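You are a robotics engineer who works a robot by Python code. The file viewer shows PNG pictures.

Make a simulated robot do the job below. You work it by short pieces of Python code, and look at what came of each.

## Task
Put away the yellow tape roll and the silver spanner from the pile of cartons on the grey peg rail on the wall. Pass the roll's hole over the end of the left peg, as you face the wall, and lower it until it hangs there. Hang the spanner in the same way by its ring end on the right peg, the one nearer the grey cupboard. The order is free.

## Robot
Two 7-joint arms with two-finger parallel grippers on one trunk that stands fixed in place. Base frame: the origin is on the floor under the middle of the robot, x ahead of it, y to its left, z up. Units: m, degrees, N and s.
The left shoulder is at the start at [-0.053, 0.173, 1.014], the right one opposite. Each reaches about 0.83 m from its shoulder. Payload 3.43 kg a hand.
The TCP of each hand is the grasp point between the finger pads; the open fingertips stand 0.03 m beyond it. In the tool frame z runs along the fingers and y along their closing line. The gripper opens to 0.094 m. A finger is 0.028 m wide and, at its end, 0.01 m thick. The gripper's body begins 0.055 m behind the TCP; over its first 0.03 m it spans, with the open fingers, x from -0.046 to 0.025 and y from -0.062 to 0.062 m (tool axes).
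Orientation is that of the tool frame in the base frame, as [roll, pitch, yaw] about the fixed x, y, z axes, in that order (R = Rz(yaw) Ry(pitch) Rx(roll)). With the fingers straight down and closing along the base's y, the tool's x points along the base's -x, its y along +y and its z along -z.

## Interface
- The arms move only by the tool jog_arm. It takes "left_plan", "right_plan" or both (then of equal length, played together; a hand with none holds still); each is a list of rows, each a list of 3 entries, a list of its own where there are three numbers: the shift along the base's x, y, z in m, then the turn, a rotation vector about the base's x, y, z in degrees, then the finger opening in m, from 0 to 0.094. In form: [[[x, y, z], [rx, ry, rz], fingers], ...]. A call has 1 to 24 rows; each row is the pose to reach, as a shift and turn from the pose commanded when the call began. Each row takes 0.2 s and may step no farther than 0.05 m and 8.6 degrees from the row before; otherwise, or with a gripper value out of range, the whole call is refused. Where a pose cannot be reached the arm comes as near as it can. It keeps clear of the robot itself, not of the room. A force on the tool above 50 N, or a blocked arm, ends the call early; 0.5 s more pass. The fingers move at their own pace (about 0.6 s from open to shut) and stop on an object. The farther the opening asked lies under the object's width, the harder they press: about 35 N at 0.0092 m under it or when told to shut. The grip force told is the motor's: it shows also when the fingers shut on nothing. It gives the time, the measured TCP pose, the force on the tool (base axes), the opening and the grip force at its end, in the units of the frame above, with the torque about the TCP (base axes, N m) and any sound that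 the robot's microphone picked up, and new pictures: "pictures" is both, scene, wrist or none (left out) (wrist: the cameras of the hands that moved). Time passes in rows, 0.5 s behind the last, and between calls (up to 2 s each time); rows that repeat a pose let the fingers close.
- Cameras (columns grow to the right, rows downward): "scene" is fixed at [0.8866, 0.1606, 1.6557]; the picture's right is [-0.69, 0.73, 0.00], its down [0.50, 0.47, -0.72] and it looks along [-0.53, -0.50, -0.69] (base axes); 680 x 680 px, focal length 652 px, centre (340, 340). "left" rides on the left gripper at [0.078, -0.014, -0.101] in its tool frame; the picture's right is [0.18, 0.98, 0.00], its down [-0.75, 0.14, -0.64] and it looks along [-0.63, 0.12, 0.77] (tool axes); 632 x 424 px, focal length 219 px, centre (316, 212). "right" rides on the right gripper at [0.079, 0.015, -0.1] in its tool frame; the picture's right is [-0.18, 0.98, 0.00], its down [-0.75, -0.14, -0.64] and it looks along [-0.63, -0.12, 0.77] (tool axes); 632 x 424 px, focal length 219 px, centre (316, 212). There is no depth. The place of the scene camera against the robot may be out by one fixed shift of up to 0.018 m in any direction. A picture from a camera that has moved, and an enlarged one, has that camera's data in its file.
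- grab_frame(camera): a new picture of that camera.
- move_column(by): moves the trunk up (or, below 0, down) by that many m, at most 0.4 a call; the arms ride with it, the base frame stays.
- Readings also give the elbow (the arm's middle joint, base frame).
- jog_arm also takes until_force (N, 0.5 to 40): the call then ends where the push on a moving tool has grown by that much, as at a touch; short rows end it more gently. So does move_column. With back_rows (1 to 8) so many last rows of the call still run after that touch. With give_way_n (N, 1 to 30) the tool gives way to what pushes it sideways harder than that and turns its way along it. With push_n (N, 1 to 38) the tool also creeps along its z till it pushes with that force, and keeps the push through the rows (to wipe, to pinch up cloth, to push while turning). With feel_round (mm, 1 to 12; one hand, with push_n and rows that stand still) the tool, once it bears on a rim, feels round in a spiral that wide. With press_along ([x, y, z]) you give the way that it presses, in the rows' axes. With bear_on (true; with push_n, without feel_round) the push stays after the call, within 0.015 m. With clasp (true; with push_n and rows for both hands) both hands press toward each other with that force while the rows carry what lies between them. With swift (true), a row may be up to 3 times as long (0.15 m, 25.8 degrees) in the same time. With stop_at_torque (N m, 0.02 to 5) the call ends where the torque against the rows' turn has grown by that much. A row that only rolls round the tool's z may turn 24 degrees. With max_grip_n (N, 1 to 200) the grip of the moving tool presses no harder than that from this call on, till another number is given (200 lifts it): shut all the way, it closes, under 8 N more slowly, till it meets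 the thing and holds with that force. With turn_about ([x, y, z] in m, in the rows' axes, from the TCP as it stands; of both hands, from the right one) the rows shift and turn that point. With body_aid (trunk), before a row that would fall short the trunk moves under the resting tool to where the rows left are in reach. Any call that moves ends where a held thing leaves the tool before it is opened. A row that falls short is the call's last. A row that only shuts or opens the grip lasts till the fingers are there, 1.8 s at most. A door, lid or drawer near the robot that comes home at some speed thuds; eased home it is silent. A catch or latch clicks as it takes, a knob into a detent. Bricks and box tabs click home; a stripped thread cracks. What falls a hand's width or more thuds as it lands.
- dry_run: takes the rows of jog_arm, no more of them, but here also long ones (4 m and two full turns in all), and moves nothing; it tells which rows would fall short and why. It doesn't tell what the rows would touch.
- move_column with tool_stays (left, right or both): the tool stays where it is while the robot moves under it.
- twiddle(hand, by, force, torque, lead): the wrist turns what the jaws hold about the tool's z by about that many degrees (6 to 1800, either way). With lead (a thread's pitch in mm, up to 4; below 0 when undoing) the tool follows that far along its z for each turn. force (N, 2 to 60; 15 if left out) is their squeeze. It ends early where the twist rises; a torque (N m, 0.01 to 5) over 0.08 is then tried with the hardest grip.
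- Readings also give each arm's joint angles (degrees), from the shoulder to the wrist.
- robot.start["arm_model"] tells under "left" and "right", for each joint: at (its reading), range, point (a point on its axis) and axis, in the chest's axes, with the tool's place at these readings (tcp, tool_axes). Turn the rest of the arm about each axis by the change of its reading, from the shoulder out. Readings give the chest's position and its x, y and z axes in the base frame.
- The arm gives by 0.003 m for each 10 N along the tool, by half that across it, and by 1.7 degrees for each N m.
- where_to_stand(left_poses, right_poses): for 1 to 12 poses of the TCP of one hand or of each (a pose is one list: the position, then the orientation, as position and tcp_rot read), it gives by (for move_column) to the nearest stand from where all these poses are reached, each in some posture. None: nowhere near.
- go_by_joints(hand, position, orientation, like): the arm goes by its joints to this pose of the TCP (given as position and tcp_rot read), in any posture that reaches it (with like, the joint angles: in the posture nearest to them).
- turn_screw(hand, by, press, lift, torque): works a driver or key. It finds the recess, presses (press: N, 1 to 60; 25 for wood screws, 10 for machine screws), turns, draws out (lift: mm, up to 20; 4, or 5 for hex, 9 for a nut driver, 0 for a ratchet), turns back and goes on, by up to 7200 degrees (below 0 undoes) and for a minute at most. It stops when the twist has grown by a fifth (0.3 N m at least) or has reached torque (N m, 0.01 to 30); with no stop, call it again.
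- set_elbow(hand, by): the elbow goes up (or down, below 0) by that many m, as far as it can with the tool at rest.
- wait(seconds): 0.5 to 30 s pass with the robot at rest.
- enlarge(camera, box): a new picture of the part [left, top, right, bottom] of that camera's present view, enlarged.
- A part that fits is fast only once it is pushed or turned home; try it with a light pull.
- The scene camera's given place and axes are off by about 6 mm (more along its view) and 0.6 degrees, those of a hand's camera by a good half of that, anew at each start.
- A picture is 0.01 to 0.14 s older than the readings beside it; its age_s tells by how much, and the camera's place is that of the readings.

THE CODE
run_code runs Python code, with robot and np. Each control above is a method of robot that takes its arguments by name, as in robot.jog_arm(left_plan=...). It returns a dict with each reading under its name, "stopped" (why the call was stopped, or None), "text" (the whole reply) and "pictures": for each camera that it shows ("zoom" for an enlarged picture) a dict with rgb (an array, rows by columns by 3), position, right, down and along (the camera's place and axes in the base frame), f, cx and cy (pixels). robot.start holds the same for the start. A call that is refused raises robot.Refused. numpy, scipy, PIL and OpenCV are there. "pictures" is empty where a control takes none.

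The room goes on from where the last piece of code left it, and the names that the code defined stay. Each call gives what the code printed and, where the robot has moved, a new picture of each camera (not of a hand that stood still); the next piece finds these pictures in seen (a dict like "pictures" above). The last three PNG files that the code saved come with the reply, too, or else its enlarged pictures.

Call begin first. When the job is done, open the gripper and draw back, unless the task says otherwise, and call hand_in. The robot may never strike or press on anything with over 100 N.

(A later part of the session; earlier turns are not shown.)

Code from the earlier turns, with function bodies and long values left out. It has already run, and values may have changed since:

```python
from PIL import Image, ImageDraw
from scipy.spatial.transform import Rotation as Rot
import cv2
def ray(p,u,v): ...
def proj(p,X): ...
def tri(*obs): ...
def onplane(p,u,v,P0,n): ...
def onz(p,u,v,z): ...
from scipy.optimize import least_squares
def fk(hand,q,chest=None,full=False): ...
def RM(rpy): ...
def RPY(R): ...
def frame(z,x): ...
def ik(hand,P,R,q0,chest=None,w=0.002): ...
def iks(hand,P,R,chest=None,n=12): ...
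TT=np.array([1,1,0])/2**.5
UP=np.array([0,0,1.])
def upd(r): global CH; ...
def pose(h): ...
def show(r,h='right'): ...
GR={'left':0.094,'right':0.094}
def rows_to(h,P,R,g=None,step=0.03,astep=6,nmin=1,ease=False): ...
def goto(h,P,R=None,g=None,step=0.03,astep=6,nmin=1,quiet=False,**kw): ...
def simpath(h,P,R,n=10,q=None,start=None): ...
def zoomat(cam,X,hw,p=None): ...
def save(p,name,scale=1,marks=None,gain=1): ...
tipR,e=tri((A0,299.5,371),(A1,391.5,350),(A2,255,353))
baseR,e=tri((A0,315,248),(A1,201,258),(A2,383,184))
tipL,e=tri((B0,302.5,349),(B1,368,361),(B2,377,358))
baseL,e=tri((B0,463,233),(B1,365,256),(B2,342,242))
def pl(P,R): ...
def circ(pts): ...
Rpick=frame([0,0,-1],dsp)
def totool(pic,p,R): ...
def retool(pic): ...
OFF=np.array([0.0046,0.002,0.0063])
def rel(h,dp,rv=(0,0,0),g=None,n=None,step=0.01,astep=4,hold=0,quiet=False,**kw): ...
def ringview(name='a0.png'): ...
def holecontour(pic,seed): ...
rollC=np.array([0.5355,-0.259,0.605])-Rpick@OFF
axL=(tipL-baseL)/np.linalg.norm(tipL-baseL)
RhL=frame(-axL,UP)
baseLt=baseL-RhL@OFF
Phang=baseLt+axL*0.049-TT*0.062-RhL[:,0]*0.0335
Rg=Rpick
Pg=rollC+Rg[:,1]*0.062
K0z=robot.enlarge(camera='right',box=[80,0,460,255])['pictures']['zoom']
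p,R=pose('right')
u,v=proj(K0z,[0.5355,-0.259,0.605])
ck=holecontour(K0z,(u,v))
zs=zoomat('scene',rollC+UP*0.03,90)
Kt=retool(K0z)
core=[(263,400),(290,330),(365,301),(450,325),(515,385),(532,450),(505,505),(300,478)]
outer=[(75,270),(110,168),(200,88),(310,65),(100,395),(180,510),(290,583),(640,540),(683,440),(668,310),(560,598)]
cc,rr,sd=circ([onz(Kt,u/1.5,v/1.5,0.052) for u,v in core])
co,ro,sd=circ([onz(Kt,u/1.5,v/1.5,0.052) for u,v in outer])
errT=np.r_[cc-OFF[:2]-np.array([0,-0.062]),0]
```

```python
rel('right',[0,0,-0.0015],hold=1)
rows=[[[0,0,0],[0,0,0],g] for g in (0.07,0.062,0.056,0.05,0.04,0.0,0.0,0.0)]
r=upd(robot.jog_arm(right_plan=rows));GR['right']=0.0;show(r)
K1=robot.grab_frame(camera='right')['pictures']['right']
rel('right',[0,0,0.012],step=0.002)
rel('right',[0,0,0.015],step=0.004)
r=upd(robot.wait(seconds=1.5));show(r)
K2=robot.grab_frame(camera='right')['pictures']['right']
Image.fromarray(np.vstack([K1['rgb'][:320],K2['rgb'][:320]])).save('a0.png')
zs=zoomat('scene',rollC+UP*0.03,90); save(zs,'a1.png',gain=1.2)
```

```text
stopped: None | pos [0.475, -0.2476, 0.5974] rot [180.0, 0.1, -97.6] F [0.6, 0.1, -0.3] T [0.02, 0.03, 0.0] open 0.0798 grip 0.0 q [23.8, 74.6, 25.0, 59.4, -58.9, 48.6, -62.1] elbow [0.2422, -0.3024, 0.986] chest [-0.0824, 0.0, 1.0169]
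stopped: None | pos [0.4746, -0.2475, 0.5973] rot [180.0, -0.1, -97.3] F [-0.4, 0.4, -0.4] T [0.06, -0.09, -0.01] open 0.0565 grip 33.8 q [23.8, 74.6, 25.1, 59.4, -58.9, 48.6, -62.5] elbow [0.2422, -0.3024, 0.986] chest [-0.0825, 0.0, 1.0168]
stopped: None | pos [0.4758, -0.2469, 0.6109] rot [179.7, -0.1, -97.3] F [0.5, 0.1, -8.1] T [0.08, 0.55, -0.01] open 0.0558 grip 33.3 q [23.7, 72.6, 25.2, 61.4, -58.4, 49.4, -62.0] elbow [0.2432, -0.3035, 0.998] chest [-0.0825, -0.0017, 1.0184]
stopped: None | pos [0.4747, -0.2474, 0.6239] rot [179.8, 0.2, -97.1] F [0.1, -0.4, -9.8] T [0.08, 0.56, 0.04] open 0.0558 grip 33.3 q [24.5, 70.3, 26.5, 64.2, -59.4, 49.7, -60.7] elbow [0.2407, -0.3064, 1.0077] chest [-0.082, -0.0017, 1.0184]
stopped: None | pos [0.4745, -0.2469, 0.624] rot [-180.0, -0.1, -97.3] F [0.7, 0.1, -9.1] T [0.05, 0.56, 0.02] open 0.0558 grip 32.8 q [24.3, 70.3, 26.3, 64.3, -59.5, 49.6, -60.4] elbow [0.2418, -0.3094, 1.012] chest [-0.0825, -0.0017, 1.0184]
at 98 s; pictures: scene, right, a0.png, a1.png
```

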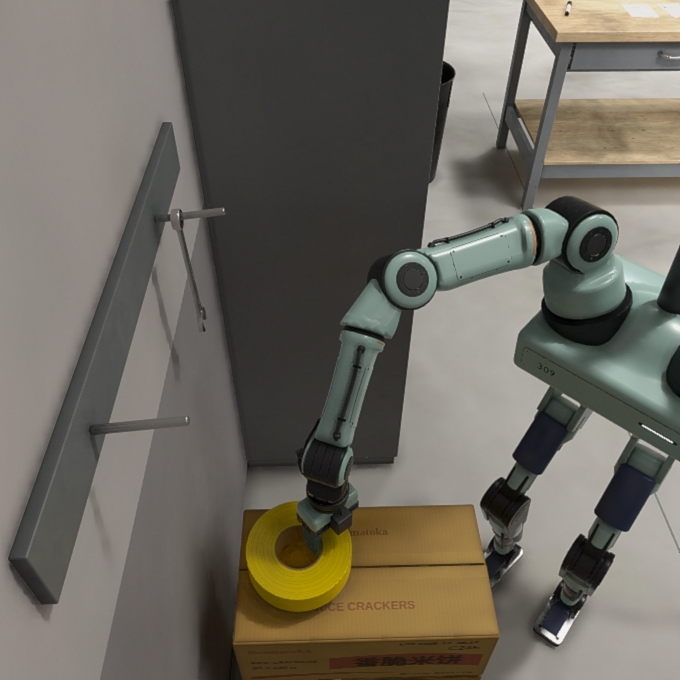

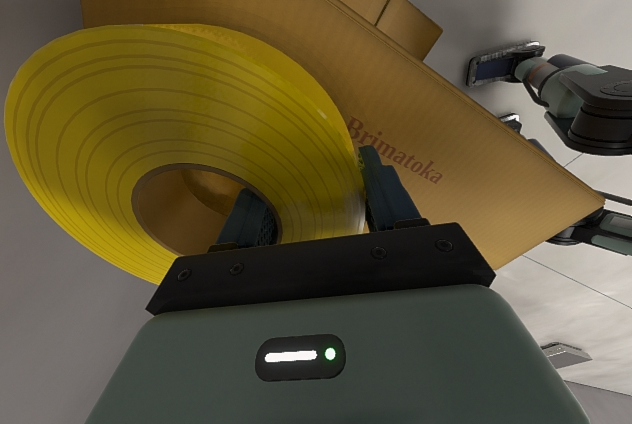

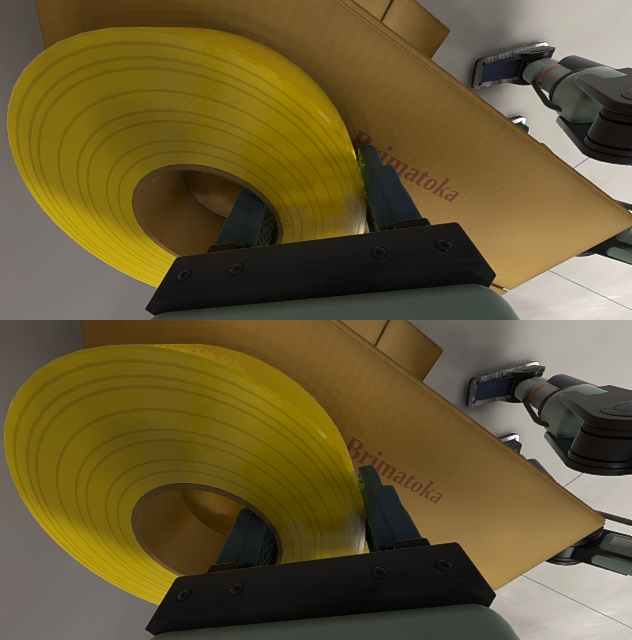

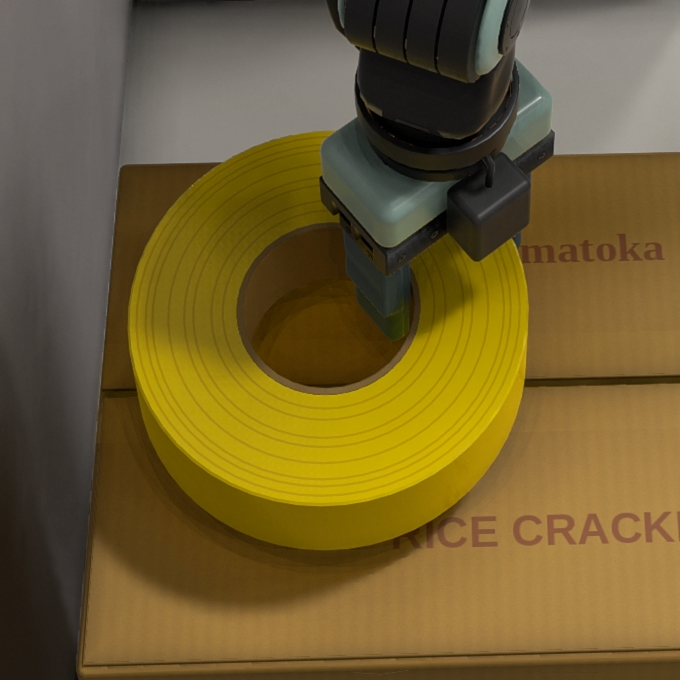

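```python
def yellowmask(pic):
    hsv=cv2.cvtColor(cv2.GaussianBlur(pic['rgb'],(3,3),0),cv2.COLOR_RGB2HSV).astype(int)
    return ((hsv[...,0]>=23)&(hsv[...,0]<=34)&(hsv[...,1]>190))
def overlay(ref,pic,name):
    m=yellowmask(ref).astype(np.uint8);m=cv2.morphologyEx(m,cv2.MORPH_CLOSE,np.ones((5,5),np.uint8));m=cv2.morphologyEx(m,cv2.MORPH_OPEN,np.ones((5,5),np.uint8))
    cs,_=cv2.findContours(m,cv2.RETR_LIST,cv2.CHAIN_APPROX_NONE)
    im=cv2.resize(pic['rgb'],None,fx=2,fy=2,interpolation=cv2.INTER_CUBIC)
    cv2.drawContours(im,[c*2 for c in cs if len(c)>100],-1,(255,0,0),1)
    Image.fromarray(im[:640,:900]).save(name)
rel('right',[-0.015,0.015,0.11],step=0.012)
p,R=pose('right')
Pm=np.array([0.50,-0.23,0.98])
rvT=Rot.from_matrix(RhL@R.T).as_rotvec();print(np.degrees(rvT))
q=simpath('right',Pm,RhL)
print()
q=simpath('right',Phang+axL*0.11+UP*0.02,RhL,q=q,start=(Pm,RhL),n=4)
goto('right',p+(Pm-p)*0.3,Rot.from_rotvec(rvT*0.3).as_matrix()@R,astep=2.5,step=0.01)
r=upd(robot.wait(seconds=2));show(r)
K3=robot.grab_frame(camera='right')['pictures']['right'];overlay(K2,K3,'a0.png')
```

```text
stopped: None | pos [0.4613, -0.2318, 0.7346] rot [-180.0, -0.1, -97.3] F [0.0, -0.3, -8.5] T [0.08, 0.55, 0.02] open 0.0558 grip 33.5 q [24.2, 53.9, 30.4, 79.4, -56.6, 54.5, -55.2] elbow [0.2248, -0.3217, 1.0947] chest [-0.0826, 0.0002, 1.0159]
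[-80.6061 -27.472   42.616 ]
[ 19.  50.  27.  83. -63.  55. -51.] 0.0 [ 0.2223 -0.3053  1.1216] [ 0.4543 -0.2028  0.9618]
[ 15.  47.  24.  87. -70.  57. -47.] 0.0 [ 0.2206 -0.2891  1.1422] [ 0.4455 -0.1758  0.9795]
[ 10.  45.  22.  90. -77.  60. -43.] 0.0 [ 0.2179 -0.2741  1.159 ] [ 0.4351 -0.1511  0.993 ]
[  6.  43.  20.  93. -84.  63. -41.] 0.0 [ 0.2148 -0.2609  1.1726] [ 0.4237 -0.1293  1.0026]
[  3.  41.  18.  96. -91.  67. -39.] 0.0 [ 0.2114 -0.2494  1.1837] [ 0.4116 -0.111   1.0086]
[ -0.  40.  15.  99. -98.  71. -38.] 0.0 [ 0.208  -0.2398  1.1927] [ 0.3993 -0.0968  1.0115]
[  -3.   39.   13.  101. -105.   75.  -38.] 0.0 [ 0.2044 -0.232   1.2003] [ 0.3871 -0.087   1.012 ]
[  -5.   38.   11.  104. -111.   79.  -38.] 0.0 [ 0.2008 -0.2262  1.2068] [ 0.3757 -0.0819  1.0107]
[  -7.   37.    9.  107. -119.   82.  -39.] 0.0 [ 0.197  -0.2224  1.2126] [ 0.3653 -0.0816  1.0084]
[  -9.   36.    6.  109. -126.   85.  -40.] 0.0 [ 0.1929 -0.2205  1.218 ] [ 0.3564 -0.0861  1.0057]

[ -10.   34.    8.  102. -123.   82.  -49.] 0.0 [ 0.1845 -0.2181  1.2282] [ 0.3827 -0.0785  1.0517]
[ -12.   34.    9.   92. -120.   79.  -58.] 0.0 [ 0.1818 -0.2129  1.2322] [ 0.4091 -0.071   1.0977]
[ -14.   35.   10.   81. -117.   76.  -68.] 0.0 [ 0.185  -0.2038  1.2301] [ 0.4354 -0.0634  1.1437]
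[ -16.   38.   11.   67. -115.   74.  -80.] 0.0 [ 0.1948 -0.1888  1.2206] [ 0.4618 -0.0559  1.1897]
stopped: None | pos [0.4729, -0.2315, 0.8082] rot [-171.0, -23.9, -86.5] F [-0.6, -0.4, -8.2] T [-0.06, 0.56, -0.03] open 0.0558 grip 33.7 q [9.2, 44.4, 20.1, 89.6, -76.0, 59.3, -43.9] elbow [0.2172, -0.2708, 1.161] chest [-0.0825, 0.0002, 1.0159]
stopped: None | pos [0.473, -0.2313, 0.8081] rot [-171.0, -23.9, -86.5] F [-0.7, -0.3, -9.2] T [-0.03, 0.55, 0.03] open 0.0558 grip 33.0 q [9.2, 44.4, 20.2, 89.6, -75.9, 59.3, -43.9] elbow [0.2199, -0.2717, 1.1629] chest [-0.0825, 0.0002, 1.0159]
at 106 s; pictures: scene, right, a0.png
```

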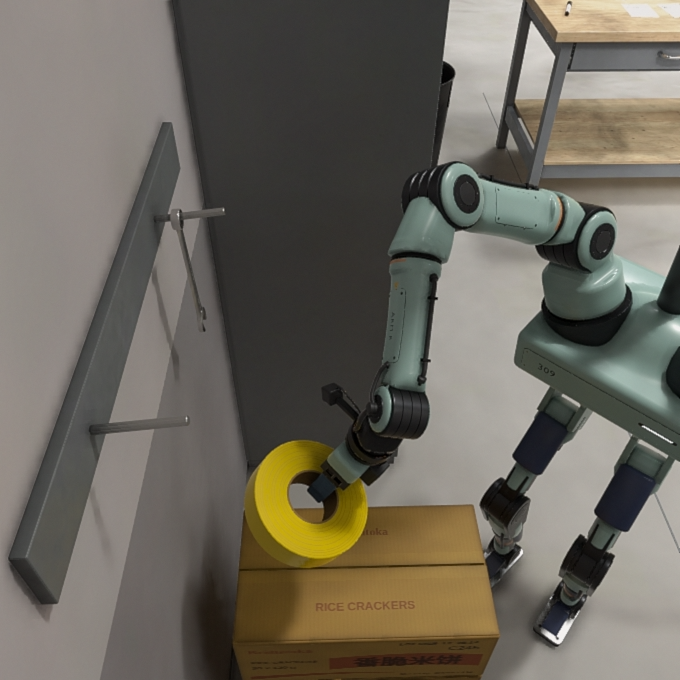

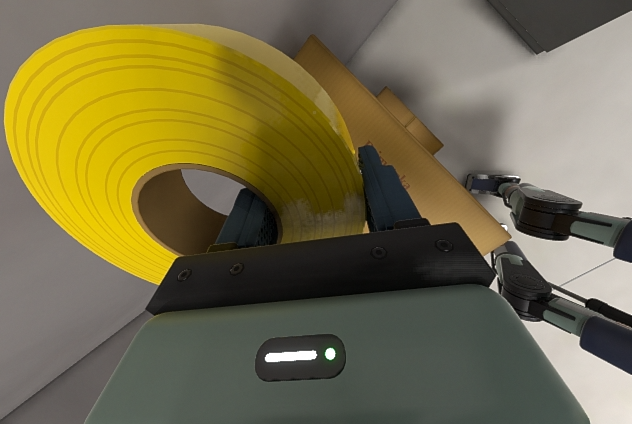

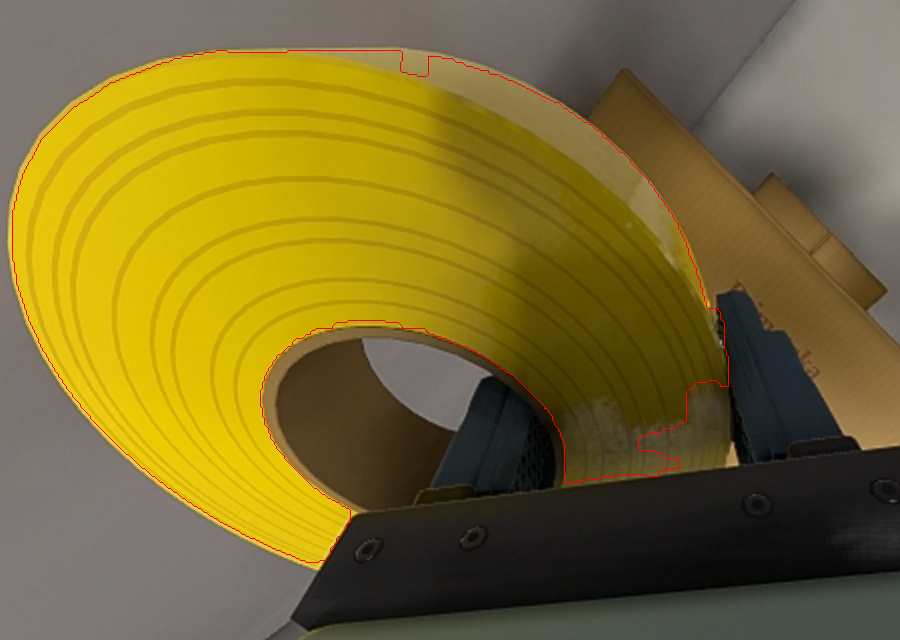

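```python
p,R=pose('right');rvT=Rot.from_matrix(RhL@R.T).as_rotvec()
goto('right',p+(Pm-p)*0.45,Rot.from_rotvec(rvT*0.45).as_matrix()@R,astep=2.5,step=0.01)
r=upd(robot.wait(seconds=1));show(r)
K4=robot.grab_frame(camera='right')['pictures']['right'];overlay(K2,K4,'a0.png')
if abs(r['right_opening']-0.0558)<0.0015 and np.linalg.norm(r['right_torque'])>0.48:
    goto('right',Pm,RhL,astep=2.5,step=0.01)
    r=upd(robot.wait(seconds=2));show(r)
    K5=robot.grab_frame(camera='right')['pictures']['right'];overlay(K2,K5,'a1.png')
```

```text
stopped: None | pos [0.485, -0.2316, 0.8866] rot [-165.2, -50.3, -75.8] F [-0.2, 0.4, -8.8] T [-0.16, 0.52, 0.0] open 0.0558 grip 33.3 q [-1.6, 39.9, 13.8, 99.0, -98.5, 70.7, -37.9] elbow [0.2065, -0.2378, 1.1963] chest [-0.0827, -0.0004, 1.0184]
stopped: None | pos [0.4854, -0.2315, 0.8866] rot [-165.2, -50.3, -75.8] F [-0.1, 1.0, -9.5] T [-0.18, 0.56, 0.04] open 0.0558 grip 33.1 q [-1.6, 39.9, 13.8, 99.0, -98.5, 70.7, -37.9] elbow [0.2104, -0.2362, 1.1975] chest [-0.0824, -0.0004, 1.0185]
stopped: None | pos [0.4991, -0.229, 0.9783] rot [-179.2, -83.0, -46.0] F [-0.3, -0.1, -7.7] T [-0.31, 0.47, 0.0] open 0.0558 grip 33.6 q [-11.0, 36.5, 3.3, 109.2, -125.5, 84.3, -38.3] elbow [0.1915, -0.2166, 1.2254] chest [-0.0824, -0.0004, 1.0185]
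stopped: None | pos [0.4991, -0.2291, 0.9783] rot [-179.1, -83.0, -46.0] F [0.0, 0.4, -8.4] T [-0.31, 0.44, 0.02] open 0.0558 grip 33.2 q [-11.0, 36.5, 3.3, 109.1, -125.5, 84.3, -38.3] elbow [0.1915, -0.2166, 1.2254] chest [-0.0824, -0.0004, 1.0185]
at 116 s; pictures: scene, right, a0.png, a1.png
```

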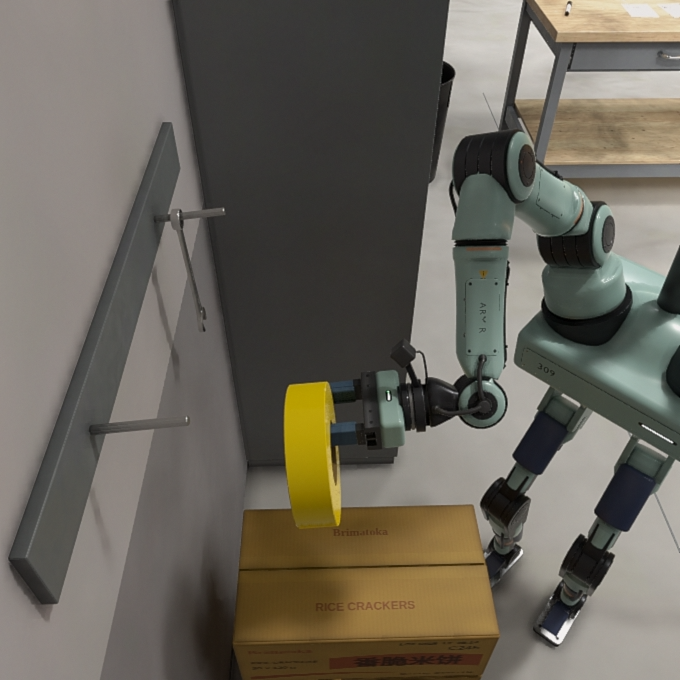

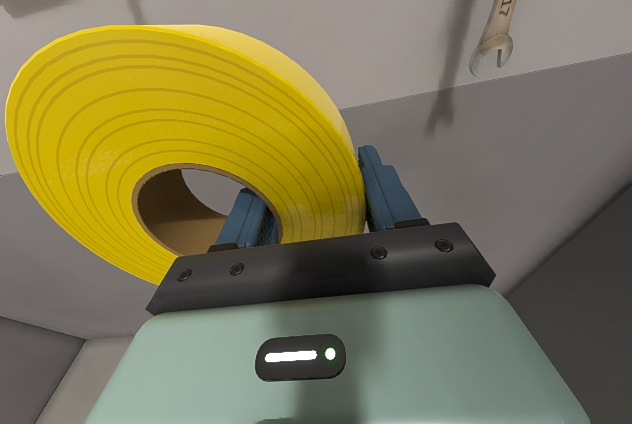

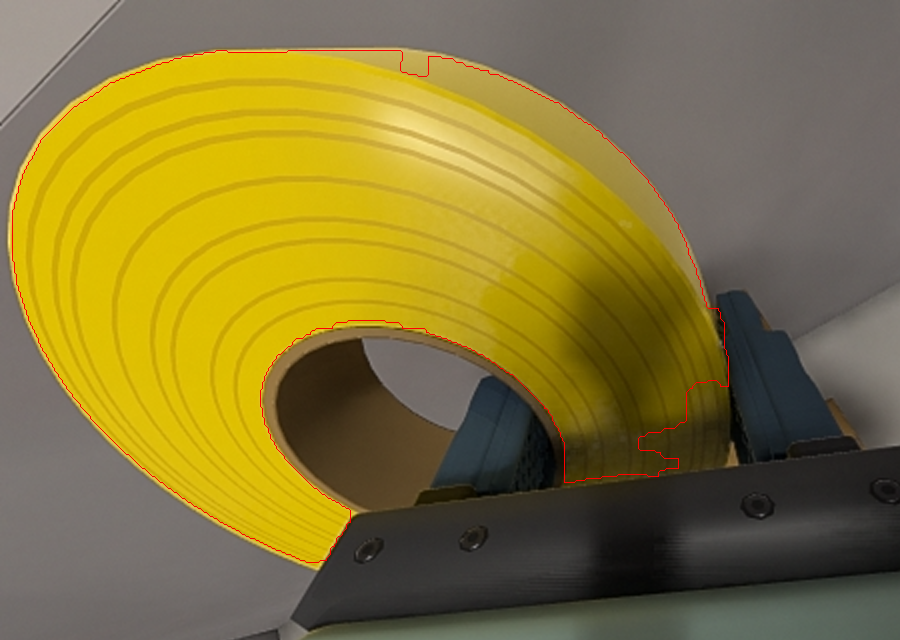

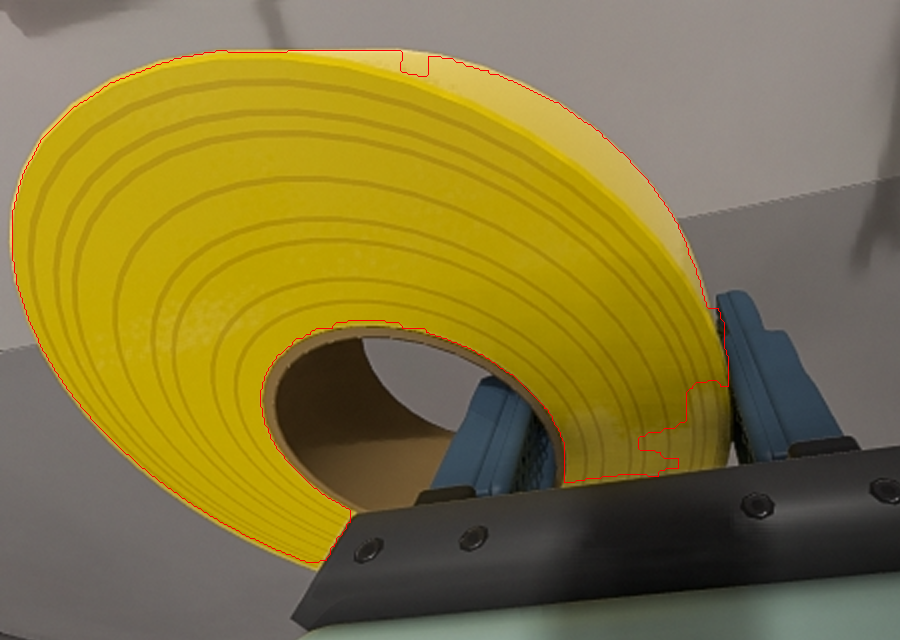

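```python
K5t=retool(K5)
core=[(263,400),(290,347),(370,326),(460,345),(530,390),(560,435),(565,475),(290,465),(340,505)]
outer=[(12,230),(45,125),(130,68),(230,51),(40,345),(130,455),(230,530),(310,567),(400,72),(560,150),(660,240)]
def fitroll(x):
    n=np.array([x[3],x[4],1.]);n/=np.linalg.norm(n);res=[]
    for pts,rad in((core,0.041),(outer,0.0885)):
        for u,v in pts: res.append(np.linalg.norm(onplane(K5t,u/2,v/2,x[:3],n)-x[:3])-rad)
    return res
f=least_squares(fitroll,[0.005,-0.06,-0.0075,0,0]);print(f.x,np.std(f.fun))
rollT=f.x[:3].copy()   # apparent centre of the near face
pegT=rollT+np.array([0.012,-0.006,0])  # where the peg is to pass
Ppre=tipL+axL*(0.03+0.048)-RhL@pegT;print(Ppre)
Pin=baseL+axL*(0.014+0.048)-RhL@pegT;print(Pin)
rows=rows_to('right',Ppre,RhL,step=0.05)+rows_to('right',Pin,RhL,step=1)+rows_to('right',Pin-UP*0.025,RhL,step=1)
print(robot.dry_run(right_plan=rows)['text'])
Pmid=Ppre+axL*0.03-TT*0.03
goto('right',Pmid,RhL,step=0.012)
goto('right',Ppre,RhL,step=0.008,until_force=5)
r=upd(robot.wait(seconds=1));show(r)
zs=zoomat('scene',tipL,140); save(zs,'a1.png',gain=1.2)
```

```text
[ 0.0059 -0.0598 -0.0073  0.0035  0.0287] 0.00042929040986740106
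[ 0.6042 -0.2068  1.1639]
[ 0.6806 -0.2833  1.1502]
every row is in reach
stopped: None | pos [0.5625, -0.2074, 1.1706] rot [-179.0, -82.7, -46.1] F [0.0, -0.1, -9.1] T [-0.33, 0.44, -0.02] open 0.0558 grip 33.5 q [-17.1, 29.8, 8.5, 81.2, -113.7, 75.7, -73.5] elbow [0.1601, -0.206, 1.2562] chest [-0.0824, -0.0003, 1.0185]
stopped: None | pos [0.6054, -0.2074, 1.1632] rot [-179.6, -82.8, -45.5] F [0.7, 0.1, -9.4] T [-0.32, 0.42, -0.03] open 0.0558 grip 33.5 q [-16.7, 37.4, 7.6, 68.4, -113.5, 72.2, -78.0] elbow [0.1919, -0.1891, 1.2263] chest [-0.0823, -0.0004, 1.0185]
stopped: None | pos [0.6054, -0.207, 1.163] rot [-179.4, -82.8, -45.7] F [-0.7, 0.3, -8.9] T [-0.33, 0.46, 0.02] open 0.0558 grip 32.6 q [-16.7, 37.4, 7.6, 68.4, -113.5, 72.2, -78.0] elbow [0.1919, -0.1891, 1.2263] chest [-0.0823, -0.0004, 1.0185]
at 123 s; pictures: scene, right, a1.png
```

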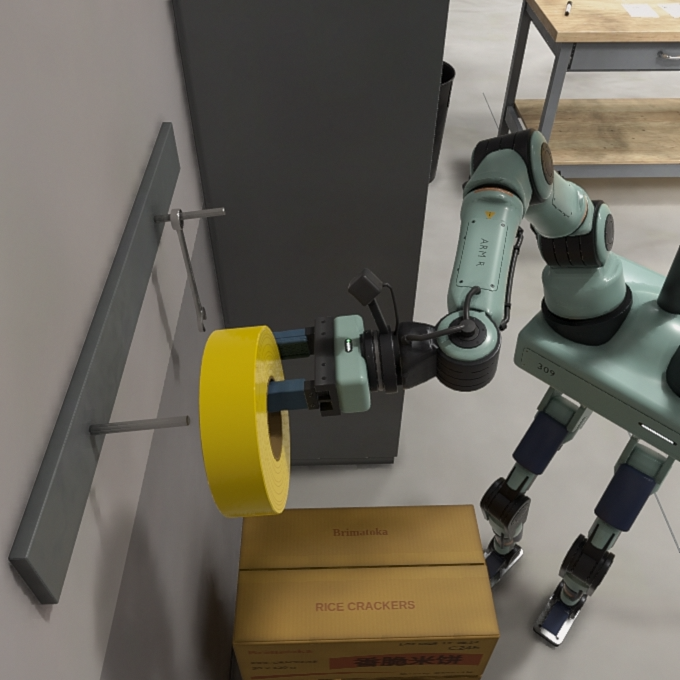

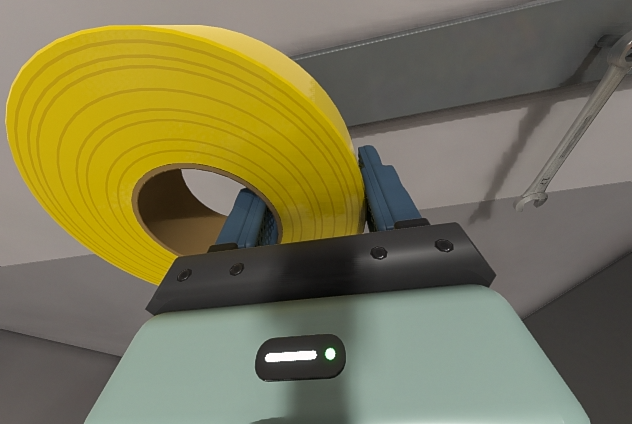

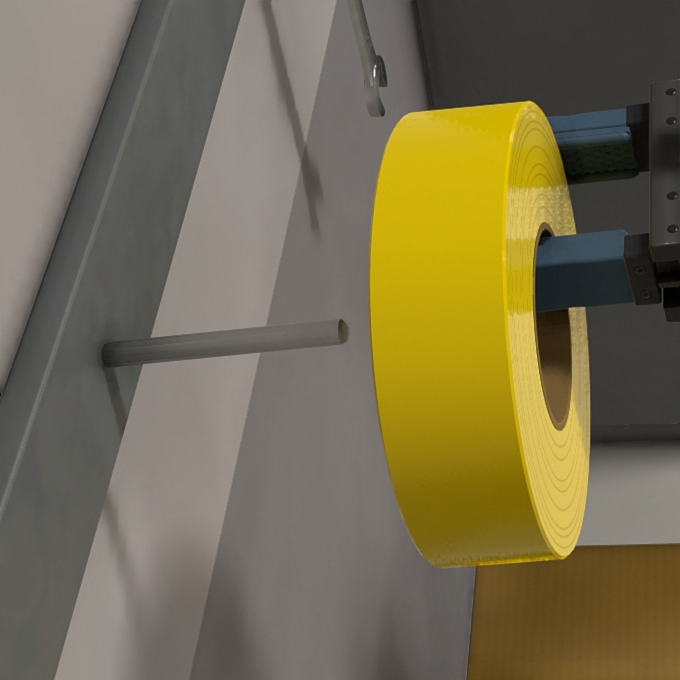

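```python
r=rel('right',-axL*0.088,step=0.004,until_force=4)
r=upd(robot.wait(seconds=0.7));show(r)
zs=zoomat('scene',tipL,140); save(zs,'a1.png',gain=1.2)
M1=robot.enlarge(camera='right',box=[100,130,320,278])['pictures']['zoom'];save(M1,'a0.png',scale=1.5,gain=1.3,marks=[tipL])
p,R=pose('right');print('tip in tool',R.T@(tipL-p),'base',R.T@(baseL-p),'roll',rollT)
```

```text
stopped: None | pos [0.6665, -0.2679, 1.1517] rot [-179.1, -82.7, -45.9] F [-0.2, 0.2, -8.9] T [-0.34, 0.44, 0.01] open 0.0558 grip 33.2 q [-10.7, 48.0, 6.4, 45.4, -110.8, 60.3, -87.9] elbow [0.2261, -0.189, 1.1735] chest [-0.0822, -0.0004, 1.0185]
stopped: None | pos [0.6664, -0.2679, 1.1516] rot [-179.3, -82.7, -45.8] F [-0.5, 0.3, -8.8] T [-0.35, 0.43, -0.02] open 0.0558 grip 33.5 q [-10.7, 48.0, 6.4, 45.4, -110.9, 60.3, -87.9] elbow [0.2261, -0.189, 1.1735] chest [-0.0822, -0.0004, 1.0185]
tip in tool [ 0.019  -0.0649 -0.0173] base [ 0.0191 -0.065   0.0756] roll [ 0.0059 -0.0598 -0.0073]
at 129 s; pictures: scene, right, a1.png, a0.png
```

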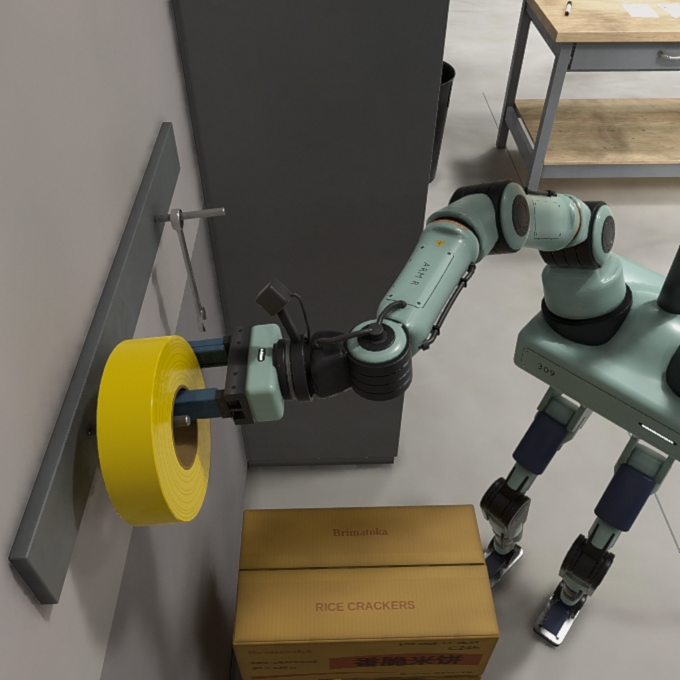

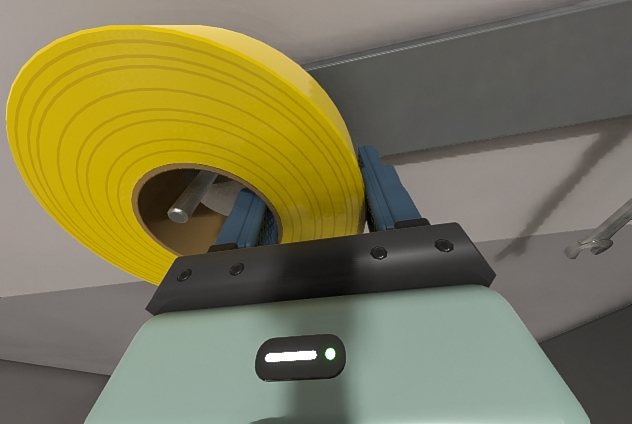

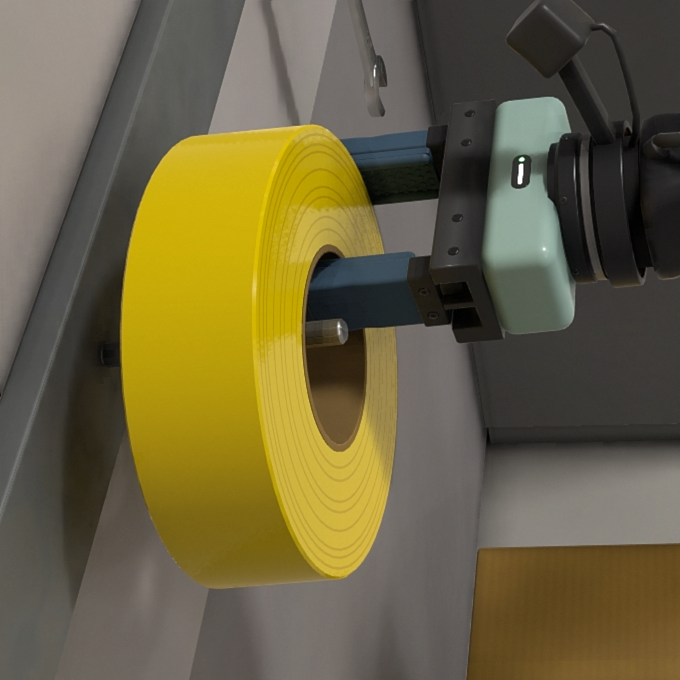

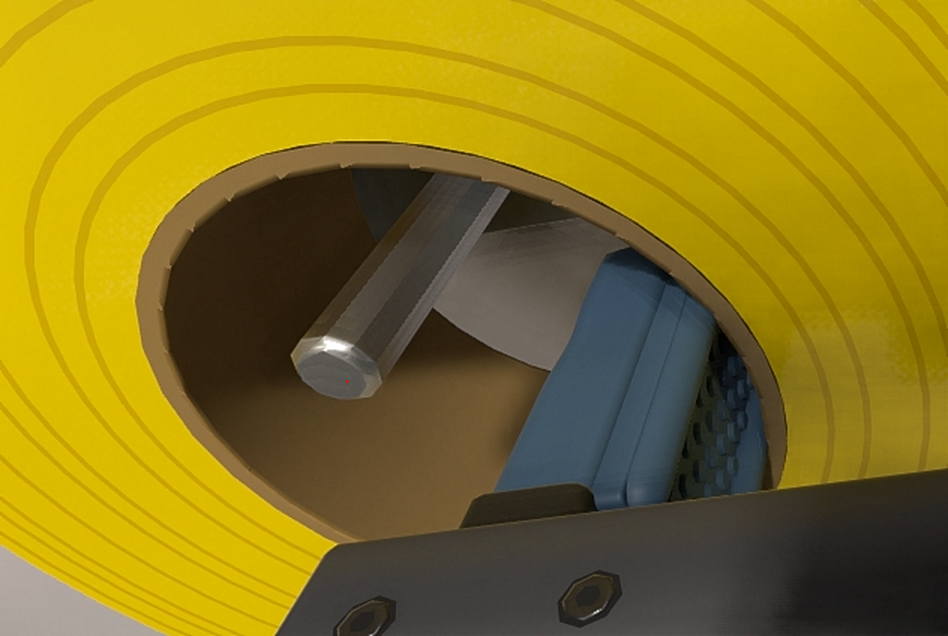

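```python
tt=onz(retool(M1),337/1.5,374/1.5,-0.0173);print(tt)
dy=tt[1]-rollT[1];print('dy',dy,'dx',tt[0]-rollT[0])
r=rel('right',-axL*0.02+R[:,1]*dy,step=0.003,until_force=4)
if not r['stopped']:
    r=rel('right',-UP*0.013,step=0.002,until_force=4)
if not r['stopped']:
    r=rel('right',-UP*0.012,n=20,until_force=6)
r=upd(robot.wait(seconds=1));show(r)
zs=zoomat('scene',tipL,140); save(zs,'a1.png',gain=1.2)
M2=robot.enlarge(camera='right',box=[100,130,320,278])['pictures']['zoom'];save(M2,'a0.png',scale=1.5,gain=1.3)
p,R=pose('right');print('tip in tool',R.T@(tipL-p),'base',R.T@(baseL-p),'roll',rollT)
```

```text
[ 0.0238 -0.0642 -0.0173]
dy -0.004398589462756813 dx 0.017948350321322998
stopped: None | pos [0.6827, -0.2796, 1.1487] rot [-179.8, -82.8, -45.3] F [-0.1, 0.2, -9.1] T [-0.35, 0.44, 0.02] open 0.0558 grip 33.6 q [-9.7, 53.8, 7.1, 33.7, -108.6, 57.2, -94.2] elbow [0.244, -0.1797, 1.1468] chest [-0.0821, 0.0002, 1.0186]
stopped: None | pos [0.6832, -0.2788, 1.1362] rot [-179.8, -82.9, -45.3] F [-0.2, -0.9, -9.1] T [-0.31, 0.47, -0.02] open 0.0558 grip 33.1 q [-9.4, 53.5, 6.2, 36.6, -109.6, 57.2, -91.0] elbow [0.2447, -0.184, 1.1454] chest [-0.0822, 0.0002, 1.0186]
stopped: stopped in row 12 (right hand): the force on the tool changed by as much as was asked; the commanded pose now lies on the row's line, as far along as the tool got | pos [0.681, -0.2793, 1.1325] rot [-175.5, -82.6, -49.8] F [1.9, -1.3, -5.0] T [-0.15, 0.26, -0.03] open 0.0558 grip 33.4 q [-9.3, 53.2, 5.9, 37.8, -109.8, 57.5, -89.3] elbow [0.2429, -0.183, 1.1458] chest [-0.0824, 0.0002, 1.0186]
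stopped: None | pos [0.6809, -0.2793, 1.1325] rot [-175.5, -82.8, -49.7] F [1.9, -0.9, -4.6] T [-0.08, 0.26, -0.11] open 0.0558 grip 33.4 q [-9.3, 53.1, 5.8, 38.0, -109.9, 57.4, -89.2] elbow [0.242, -0.1839, 1.1495] chest [-0.0824, 0.0002, 1.0186]
tip in tool [ 0.0352 -0.063  -0.0379] base [ 0.0351 -0.0631  0.055 ] roll [ 0.0059 -0.0598 -0.0073]
at 137 s; pictures: scene, right, a1.png, a0.png
```

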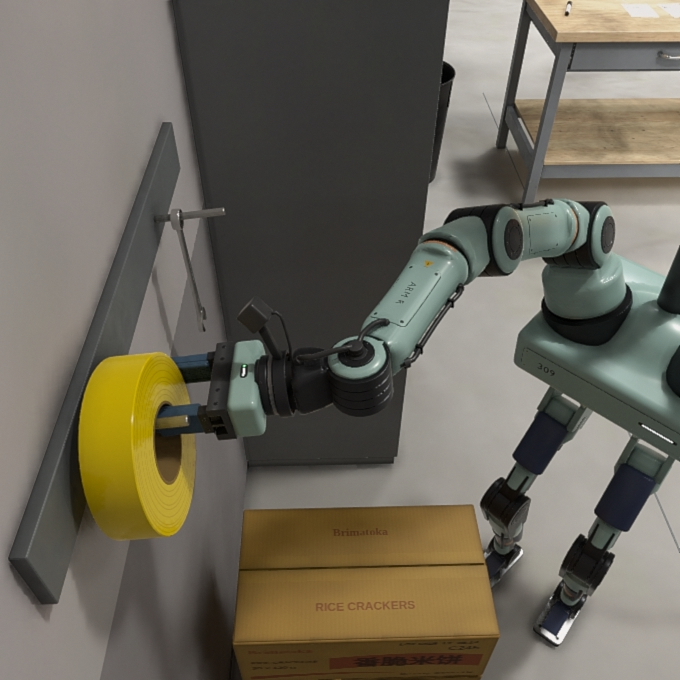

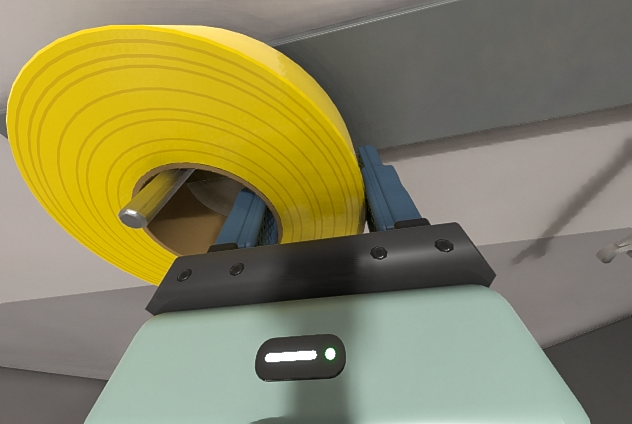

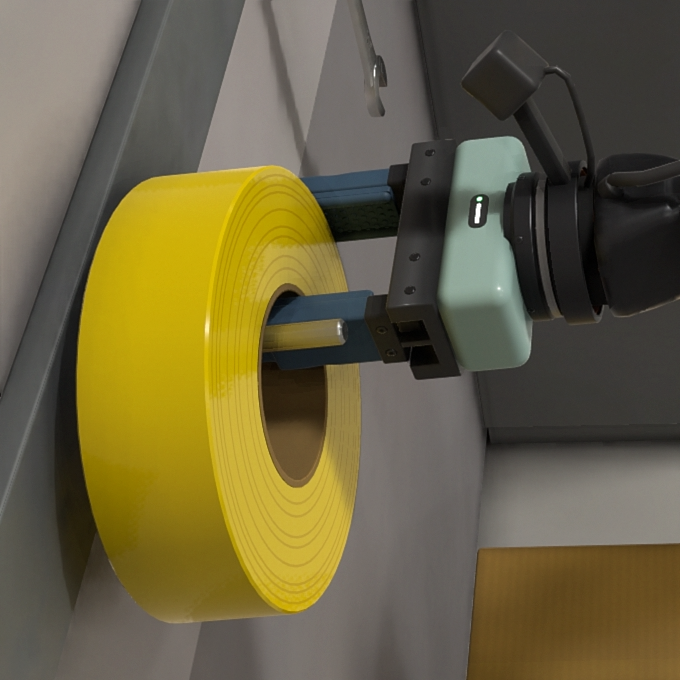

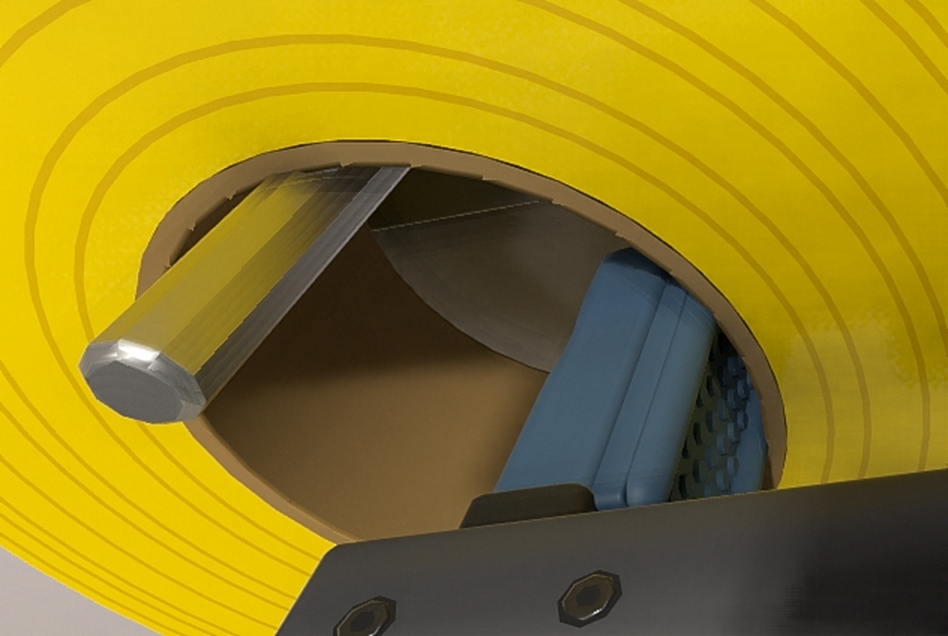

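```python
for i in range(6):
    r=rel('right',-UP*0.0006,n=2,hold=4)
    if r['right_ft_force'][2]>-1.5: break
r=upd(robot.wait(seconds=1.5));show(r)
M3=robot.enlarge(camera='right',box=[100,130,320,278])['pictures']['zoom'];save(M3,'a0.png',scale=1.5,gain=1.3)
```

```text
stopped: None | pos [0.6811, -0.2793, 1.1324] rot [-174.7, -82.7, -50.2] F [0.0, 0.3, -4.2] T [-0.08, 0.28, 0.02] open 0.0558 grip 33.3 q [-9.2, 53.1, 5.9, 38.1, -109.9, 57.3, -89.1] elbow [0.2421, -0.1826, 1.1469] chest [-0.0826, 0.0003, 1.0186]
stopped: None | pos [0.6811, -0.2793, 1.1324] rot [-174.7, -82.7, -50.3] F [0.3, 0.2, -3.7] T [-0.08, 0.28, -0.01] open 0.0558 grip 33.6 q [-9.2, 53.1, 5.9, 38.1, -109.9, 57.3, -89.1] elbow [0.2421, -0.1826, 1.1469] chest [-0.0826, 0.0004, 1.0186]
stopped: None | pos [0.6812, -0.2792, 1.132] rot [-172.1, -82.7, -52.9] F [0.4, 1.1, 0.8] T [0.1, 0.15, -0.06] open 0.0558 grip 33.8 q [-9.2, 53.2, 5.8, 38.0, -110.0, 57.2, -88.7] elbow [0.2424, -0.1849, 1.1468] chest [-0.0821, -0.0001, 1.0181]
stopped: None | pos [0.6812, -0.2792, 1.132] rot [-172.1, -82.7, -52.9] F [0.4, 1.0, -1.6] T [-0.19, -0.06, 0.07] open 0.0558 grip 33.3 q [-9.2, 53.2, 5.8, 38.0, -109.9, 57.2, -88.7] elbow [0.2407, -0.185, 1.1443] chest [-0.0821, -0.0001, 1.0181]
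at 142 s; pictures: scene, right, a0.png
```

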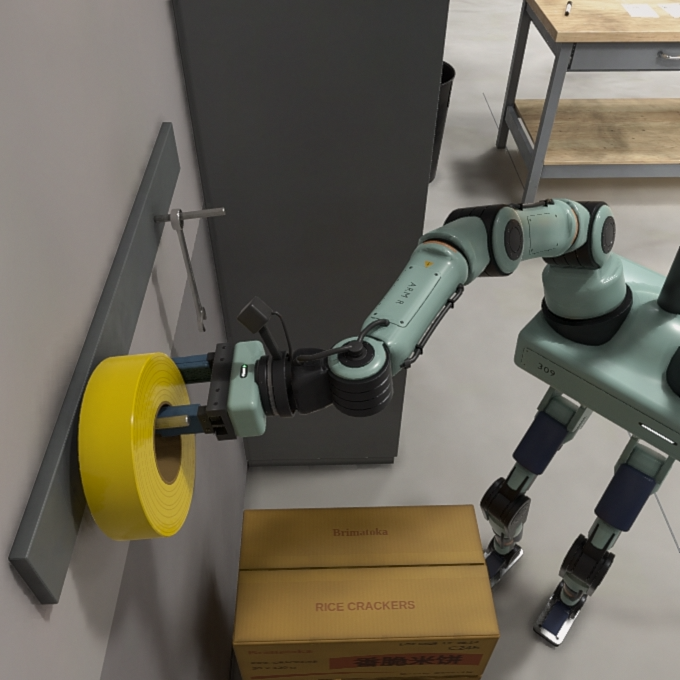

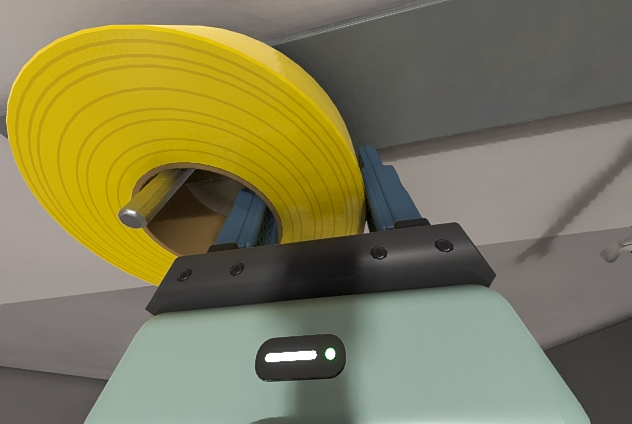

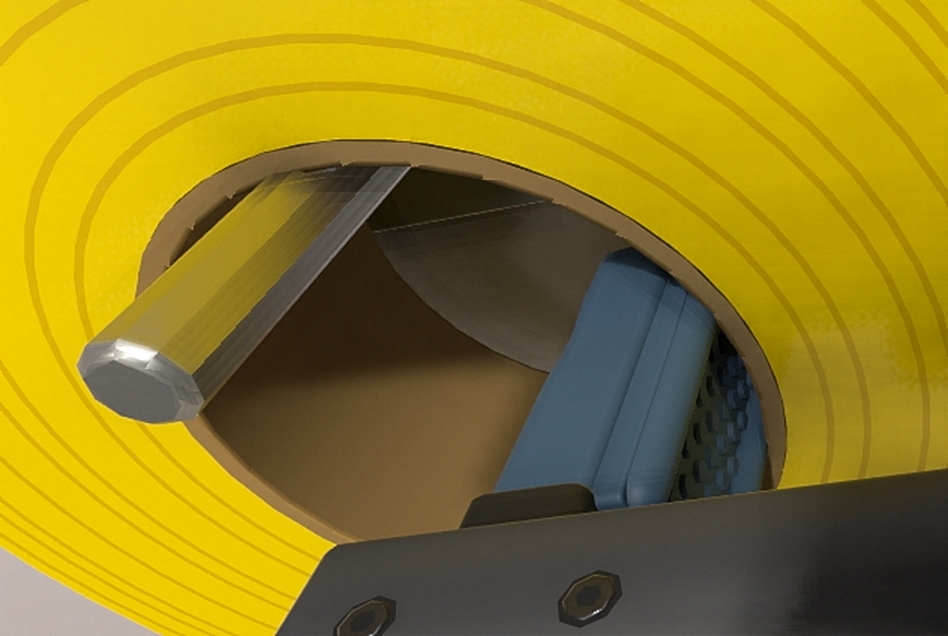

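```python
rows=[[[0,0,0],[0,0,0],g] for g in (0.046,0.050,0.054,0.058,0.062,0.066,0.071,0.076,0.076)]
r=upd(robot.jog_arm(right_plan=rows));GR['right']=0.076;show(r)
r=upd(robot.wait(seconds=2));show(r)
zs=zoomat('scene',tipL,140); save(zs,'a1.png',gain=1.2)
```

```text
stopped: None | pos [0.6829, -0.28, 1.1303] rot [-179.4, -82.9, -45.6] F [0.0, 0.6, -0.3] T [0.03, 0.01, -0.02] open 0.076 grip 0.0 q [-9.3, 53.6, 5.5, 37.5, -109.9, 57.1, -89.6] elbow [0.2431, -0.1847, 1.1452] chest [-0.0823, -0.0002, 1.018]
stopped: None | pos [0.6828, -0.2802, 1.1304] rot [-179.3, -83.0, -45.8] F [0.1, -0.6, -0.1] T [-0.02, 0.01, 0.01] open 0.076 grip 0.1 q [-9.3, 53.6, 5.5, 37.6, -109.9, 57.1, -89.5] elbow [0.2431, -0.1847, 1.1452] chest [-0.0823, -0.0002, 1.018]
at 148 s; pictures: scene, right, a1.png
```

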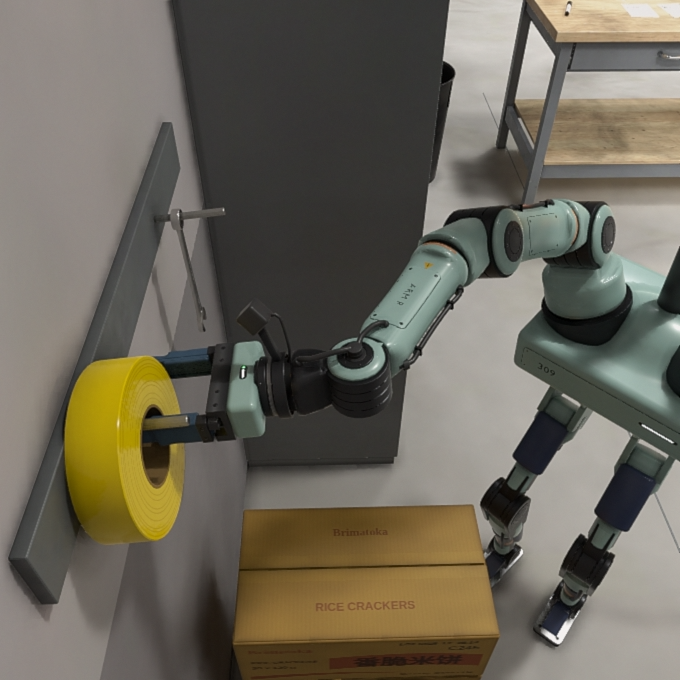

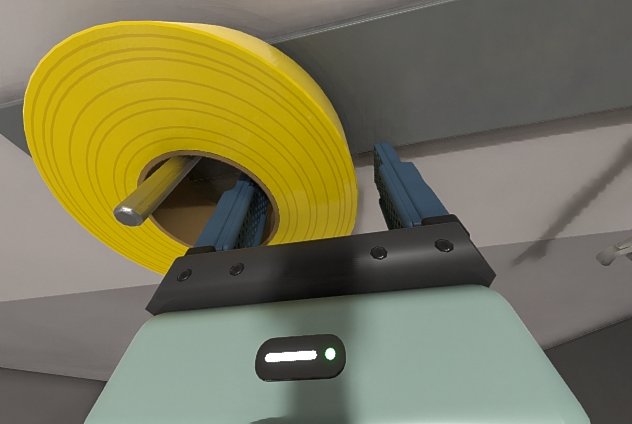

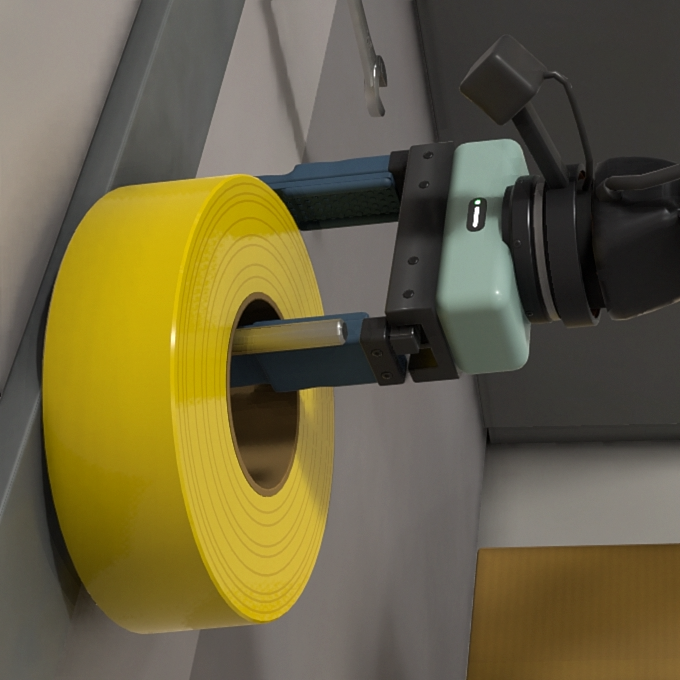

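```python
r=rel('right',axL*0.05,step=0.004,until_force=3)
if not r['stopped']:
    rel('right',axL*0.07,step=0.012)
    p,R=pose('right')
    goto('right',np.array([0.42,-0.25,1.15]),RhL,g=0.094,step=0.02)
r=upd(robot.wait(seconds=5));show(r)
V1=robot.grab_frame(camera='scene')['pictures']['scene']
zs=zoomat('scene',tipL,140); save(zs,'a1.png',gain=1.2)
zs2=zoomat('scene',(tipR+baseR)/2-UP*0.07,90); save(zs2,'a0.png',gain=1.5)
```

```text
stopped: None | pos [0.6481, -0.2449, 1.1362] rot [-179.4, -83.1, -45.8] F [0.0, 0.1, 0.0] T [0.02, 0.01, 0.01] open 0.076 grip 0.0 q [-13.4, 44.9, 3.7, 56.1, -112.5, 63.9, -80.0] elbow [0.2163, -0.1855, 1.1943] chest [-0.0824, -0.0002, 1.018]
stopped: None | pos [0.5985, -0.196, 1.1435] rot [-179.3, -83.0, -45.8] F [-0.4, -0.4, -0.7] T [-0.01, 0.02, 0.0] open 0.076 grip 0.1 q [-19.4, 38.1, 3.6, 71.5, -112.7, 72.7, -73.7] elbow [0.1926, -0.1802, 1.2277] chest [-0.0822, -0.0003, 1.018]
stopped: None | pos [0.4206, -0.2502, 1.1501] rot [179.5, -82.5, -44.2] F [0.7, -0.3, 0.7] T [0.03, 0.02, 0.02] open 0.0941 grip 0.1 q [-21.0, 6.3, 3.0, 119.7, -113.7, 79.5, -58.6] elbow [0.0523, -0.257, 1.3102] chest [-0.0822, -0.0001, 1.0181]
stopped: None | pos [0.4209, -0.2502, 1.1501] rot [179.4, -82.5, -44.2] F [-0.1, -0.2, -0.2] T [0.0, 0.04, -0.01] open 0.0941 grip 0.1 q [-21.0, 6.4, 3.0, 119.6, -113.6, 79.5, -58.7] elbow [0.0529, -0.2554, 1.3102] chest [-0.0823, -0.0002, 1.018]
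at 160 s; pictures: scene, right, a1.png, a0.png
```

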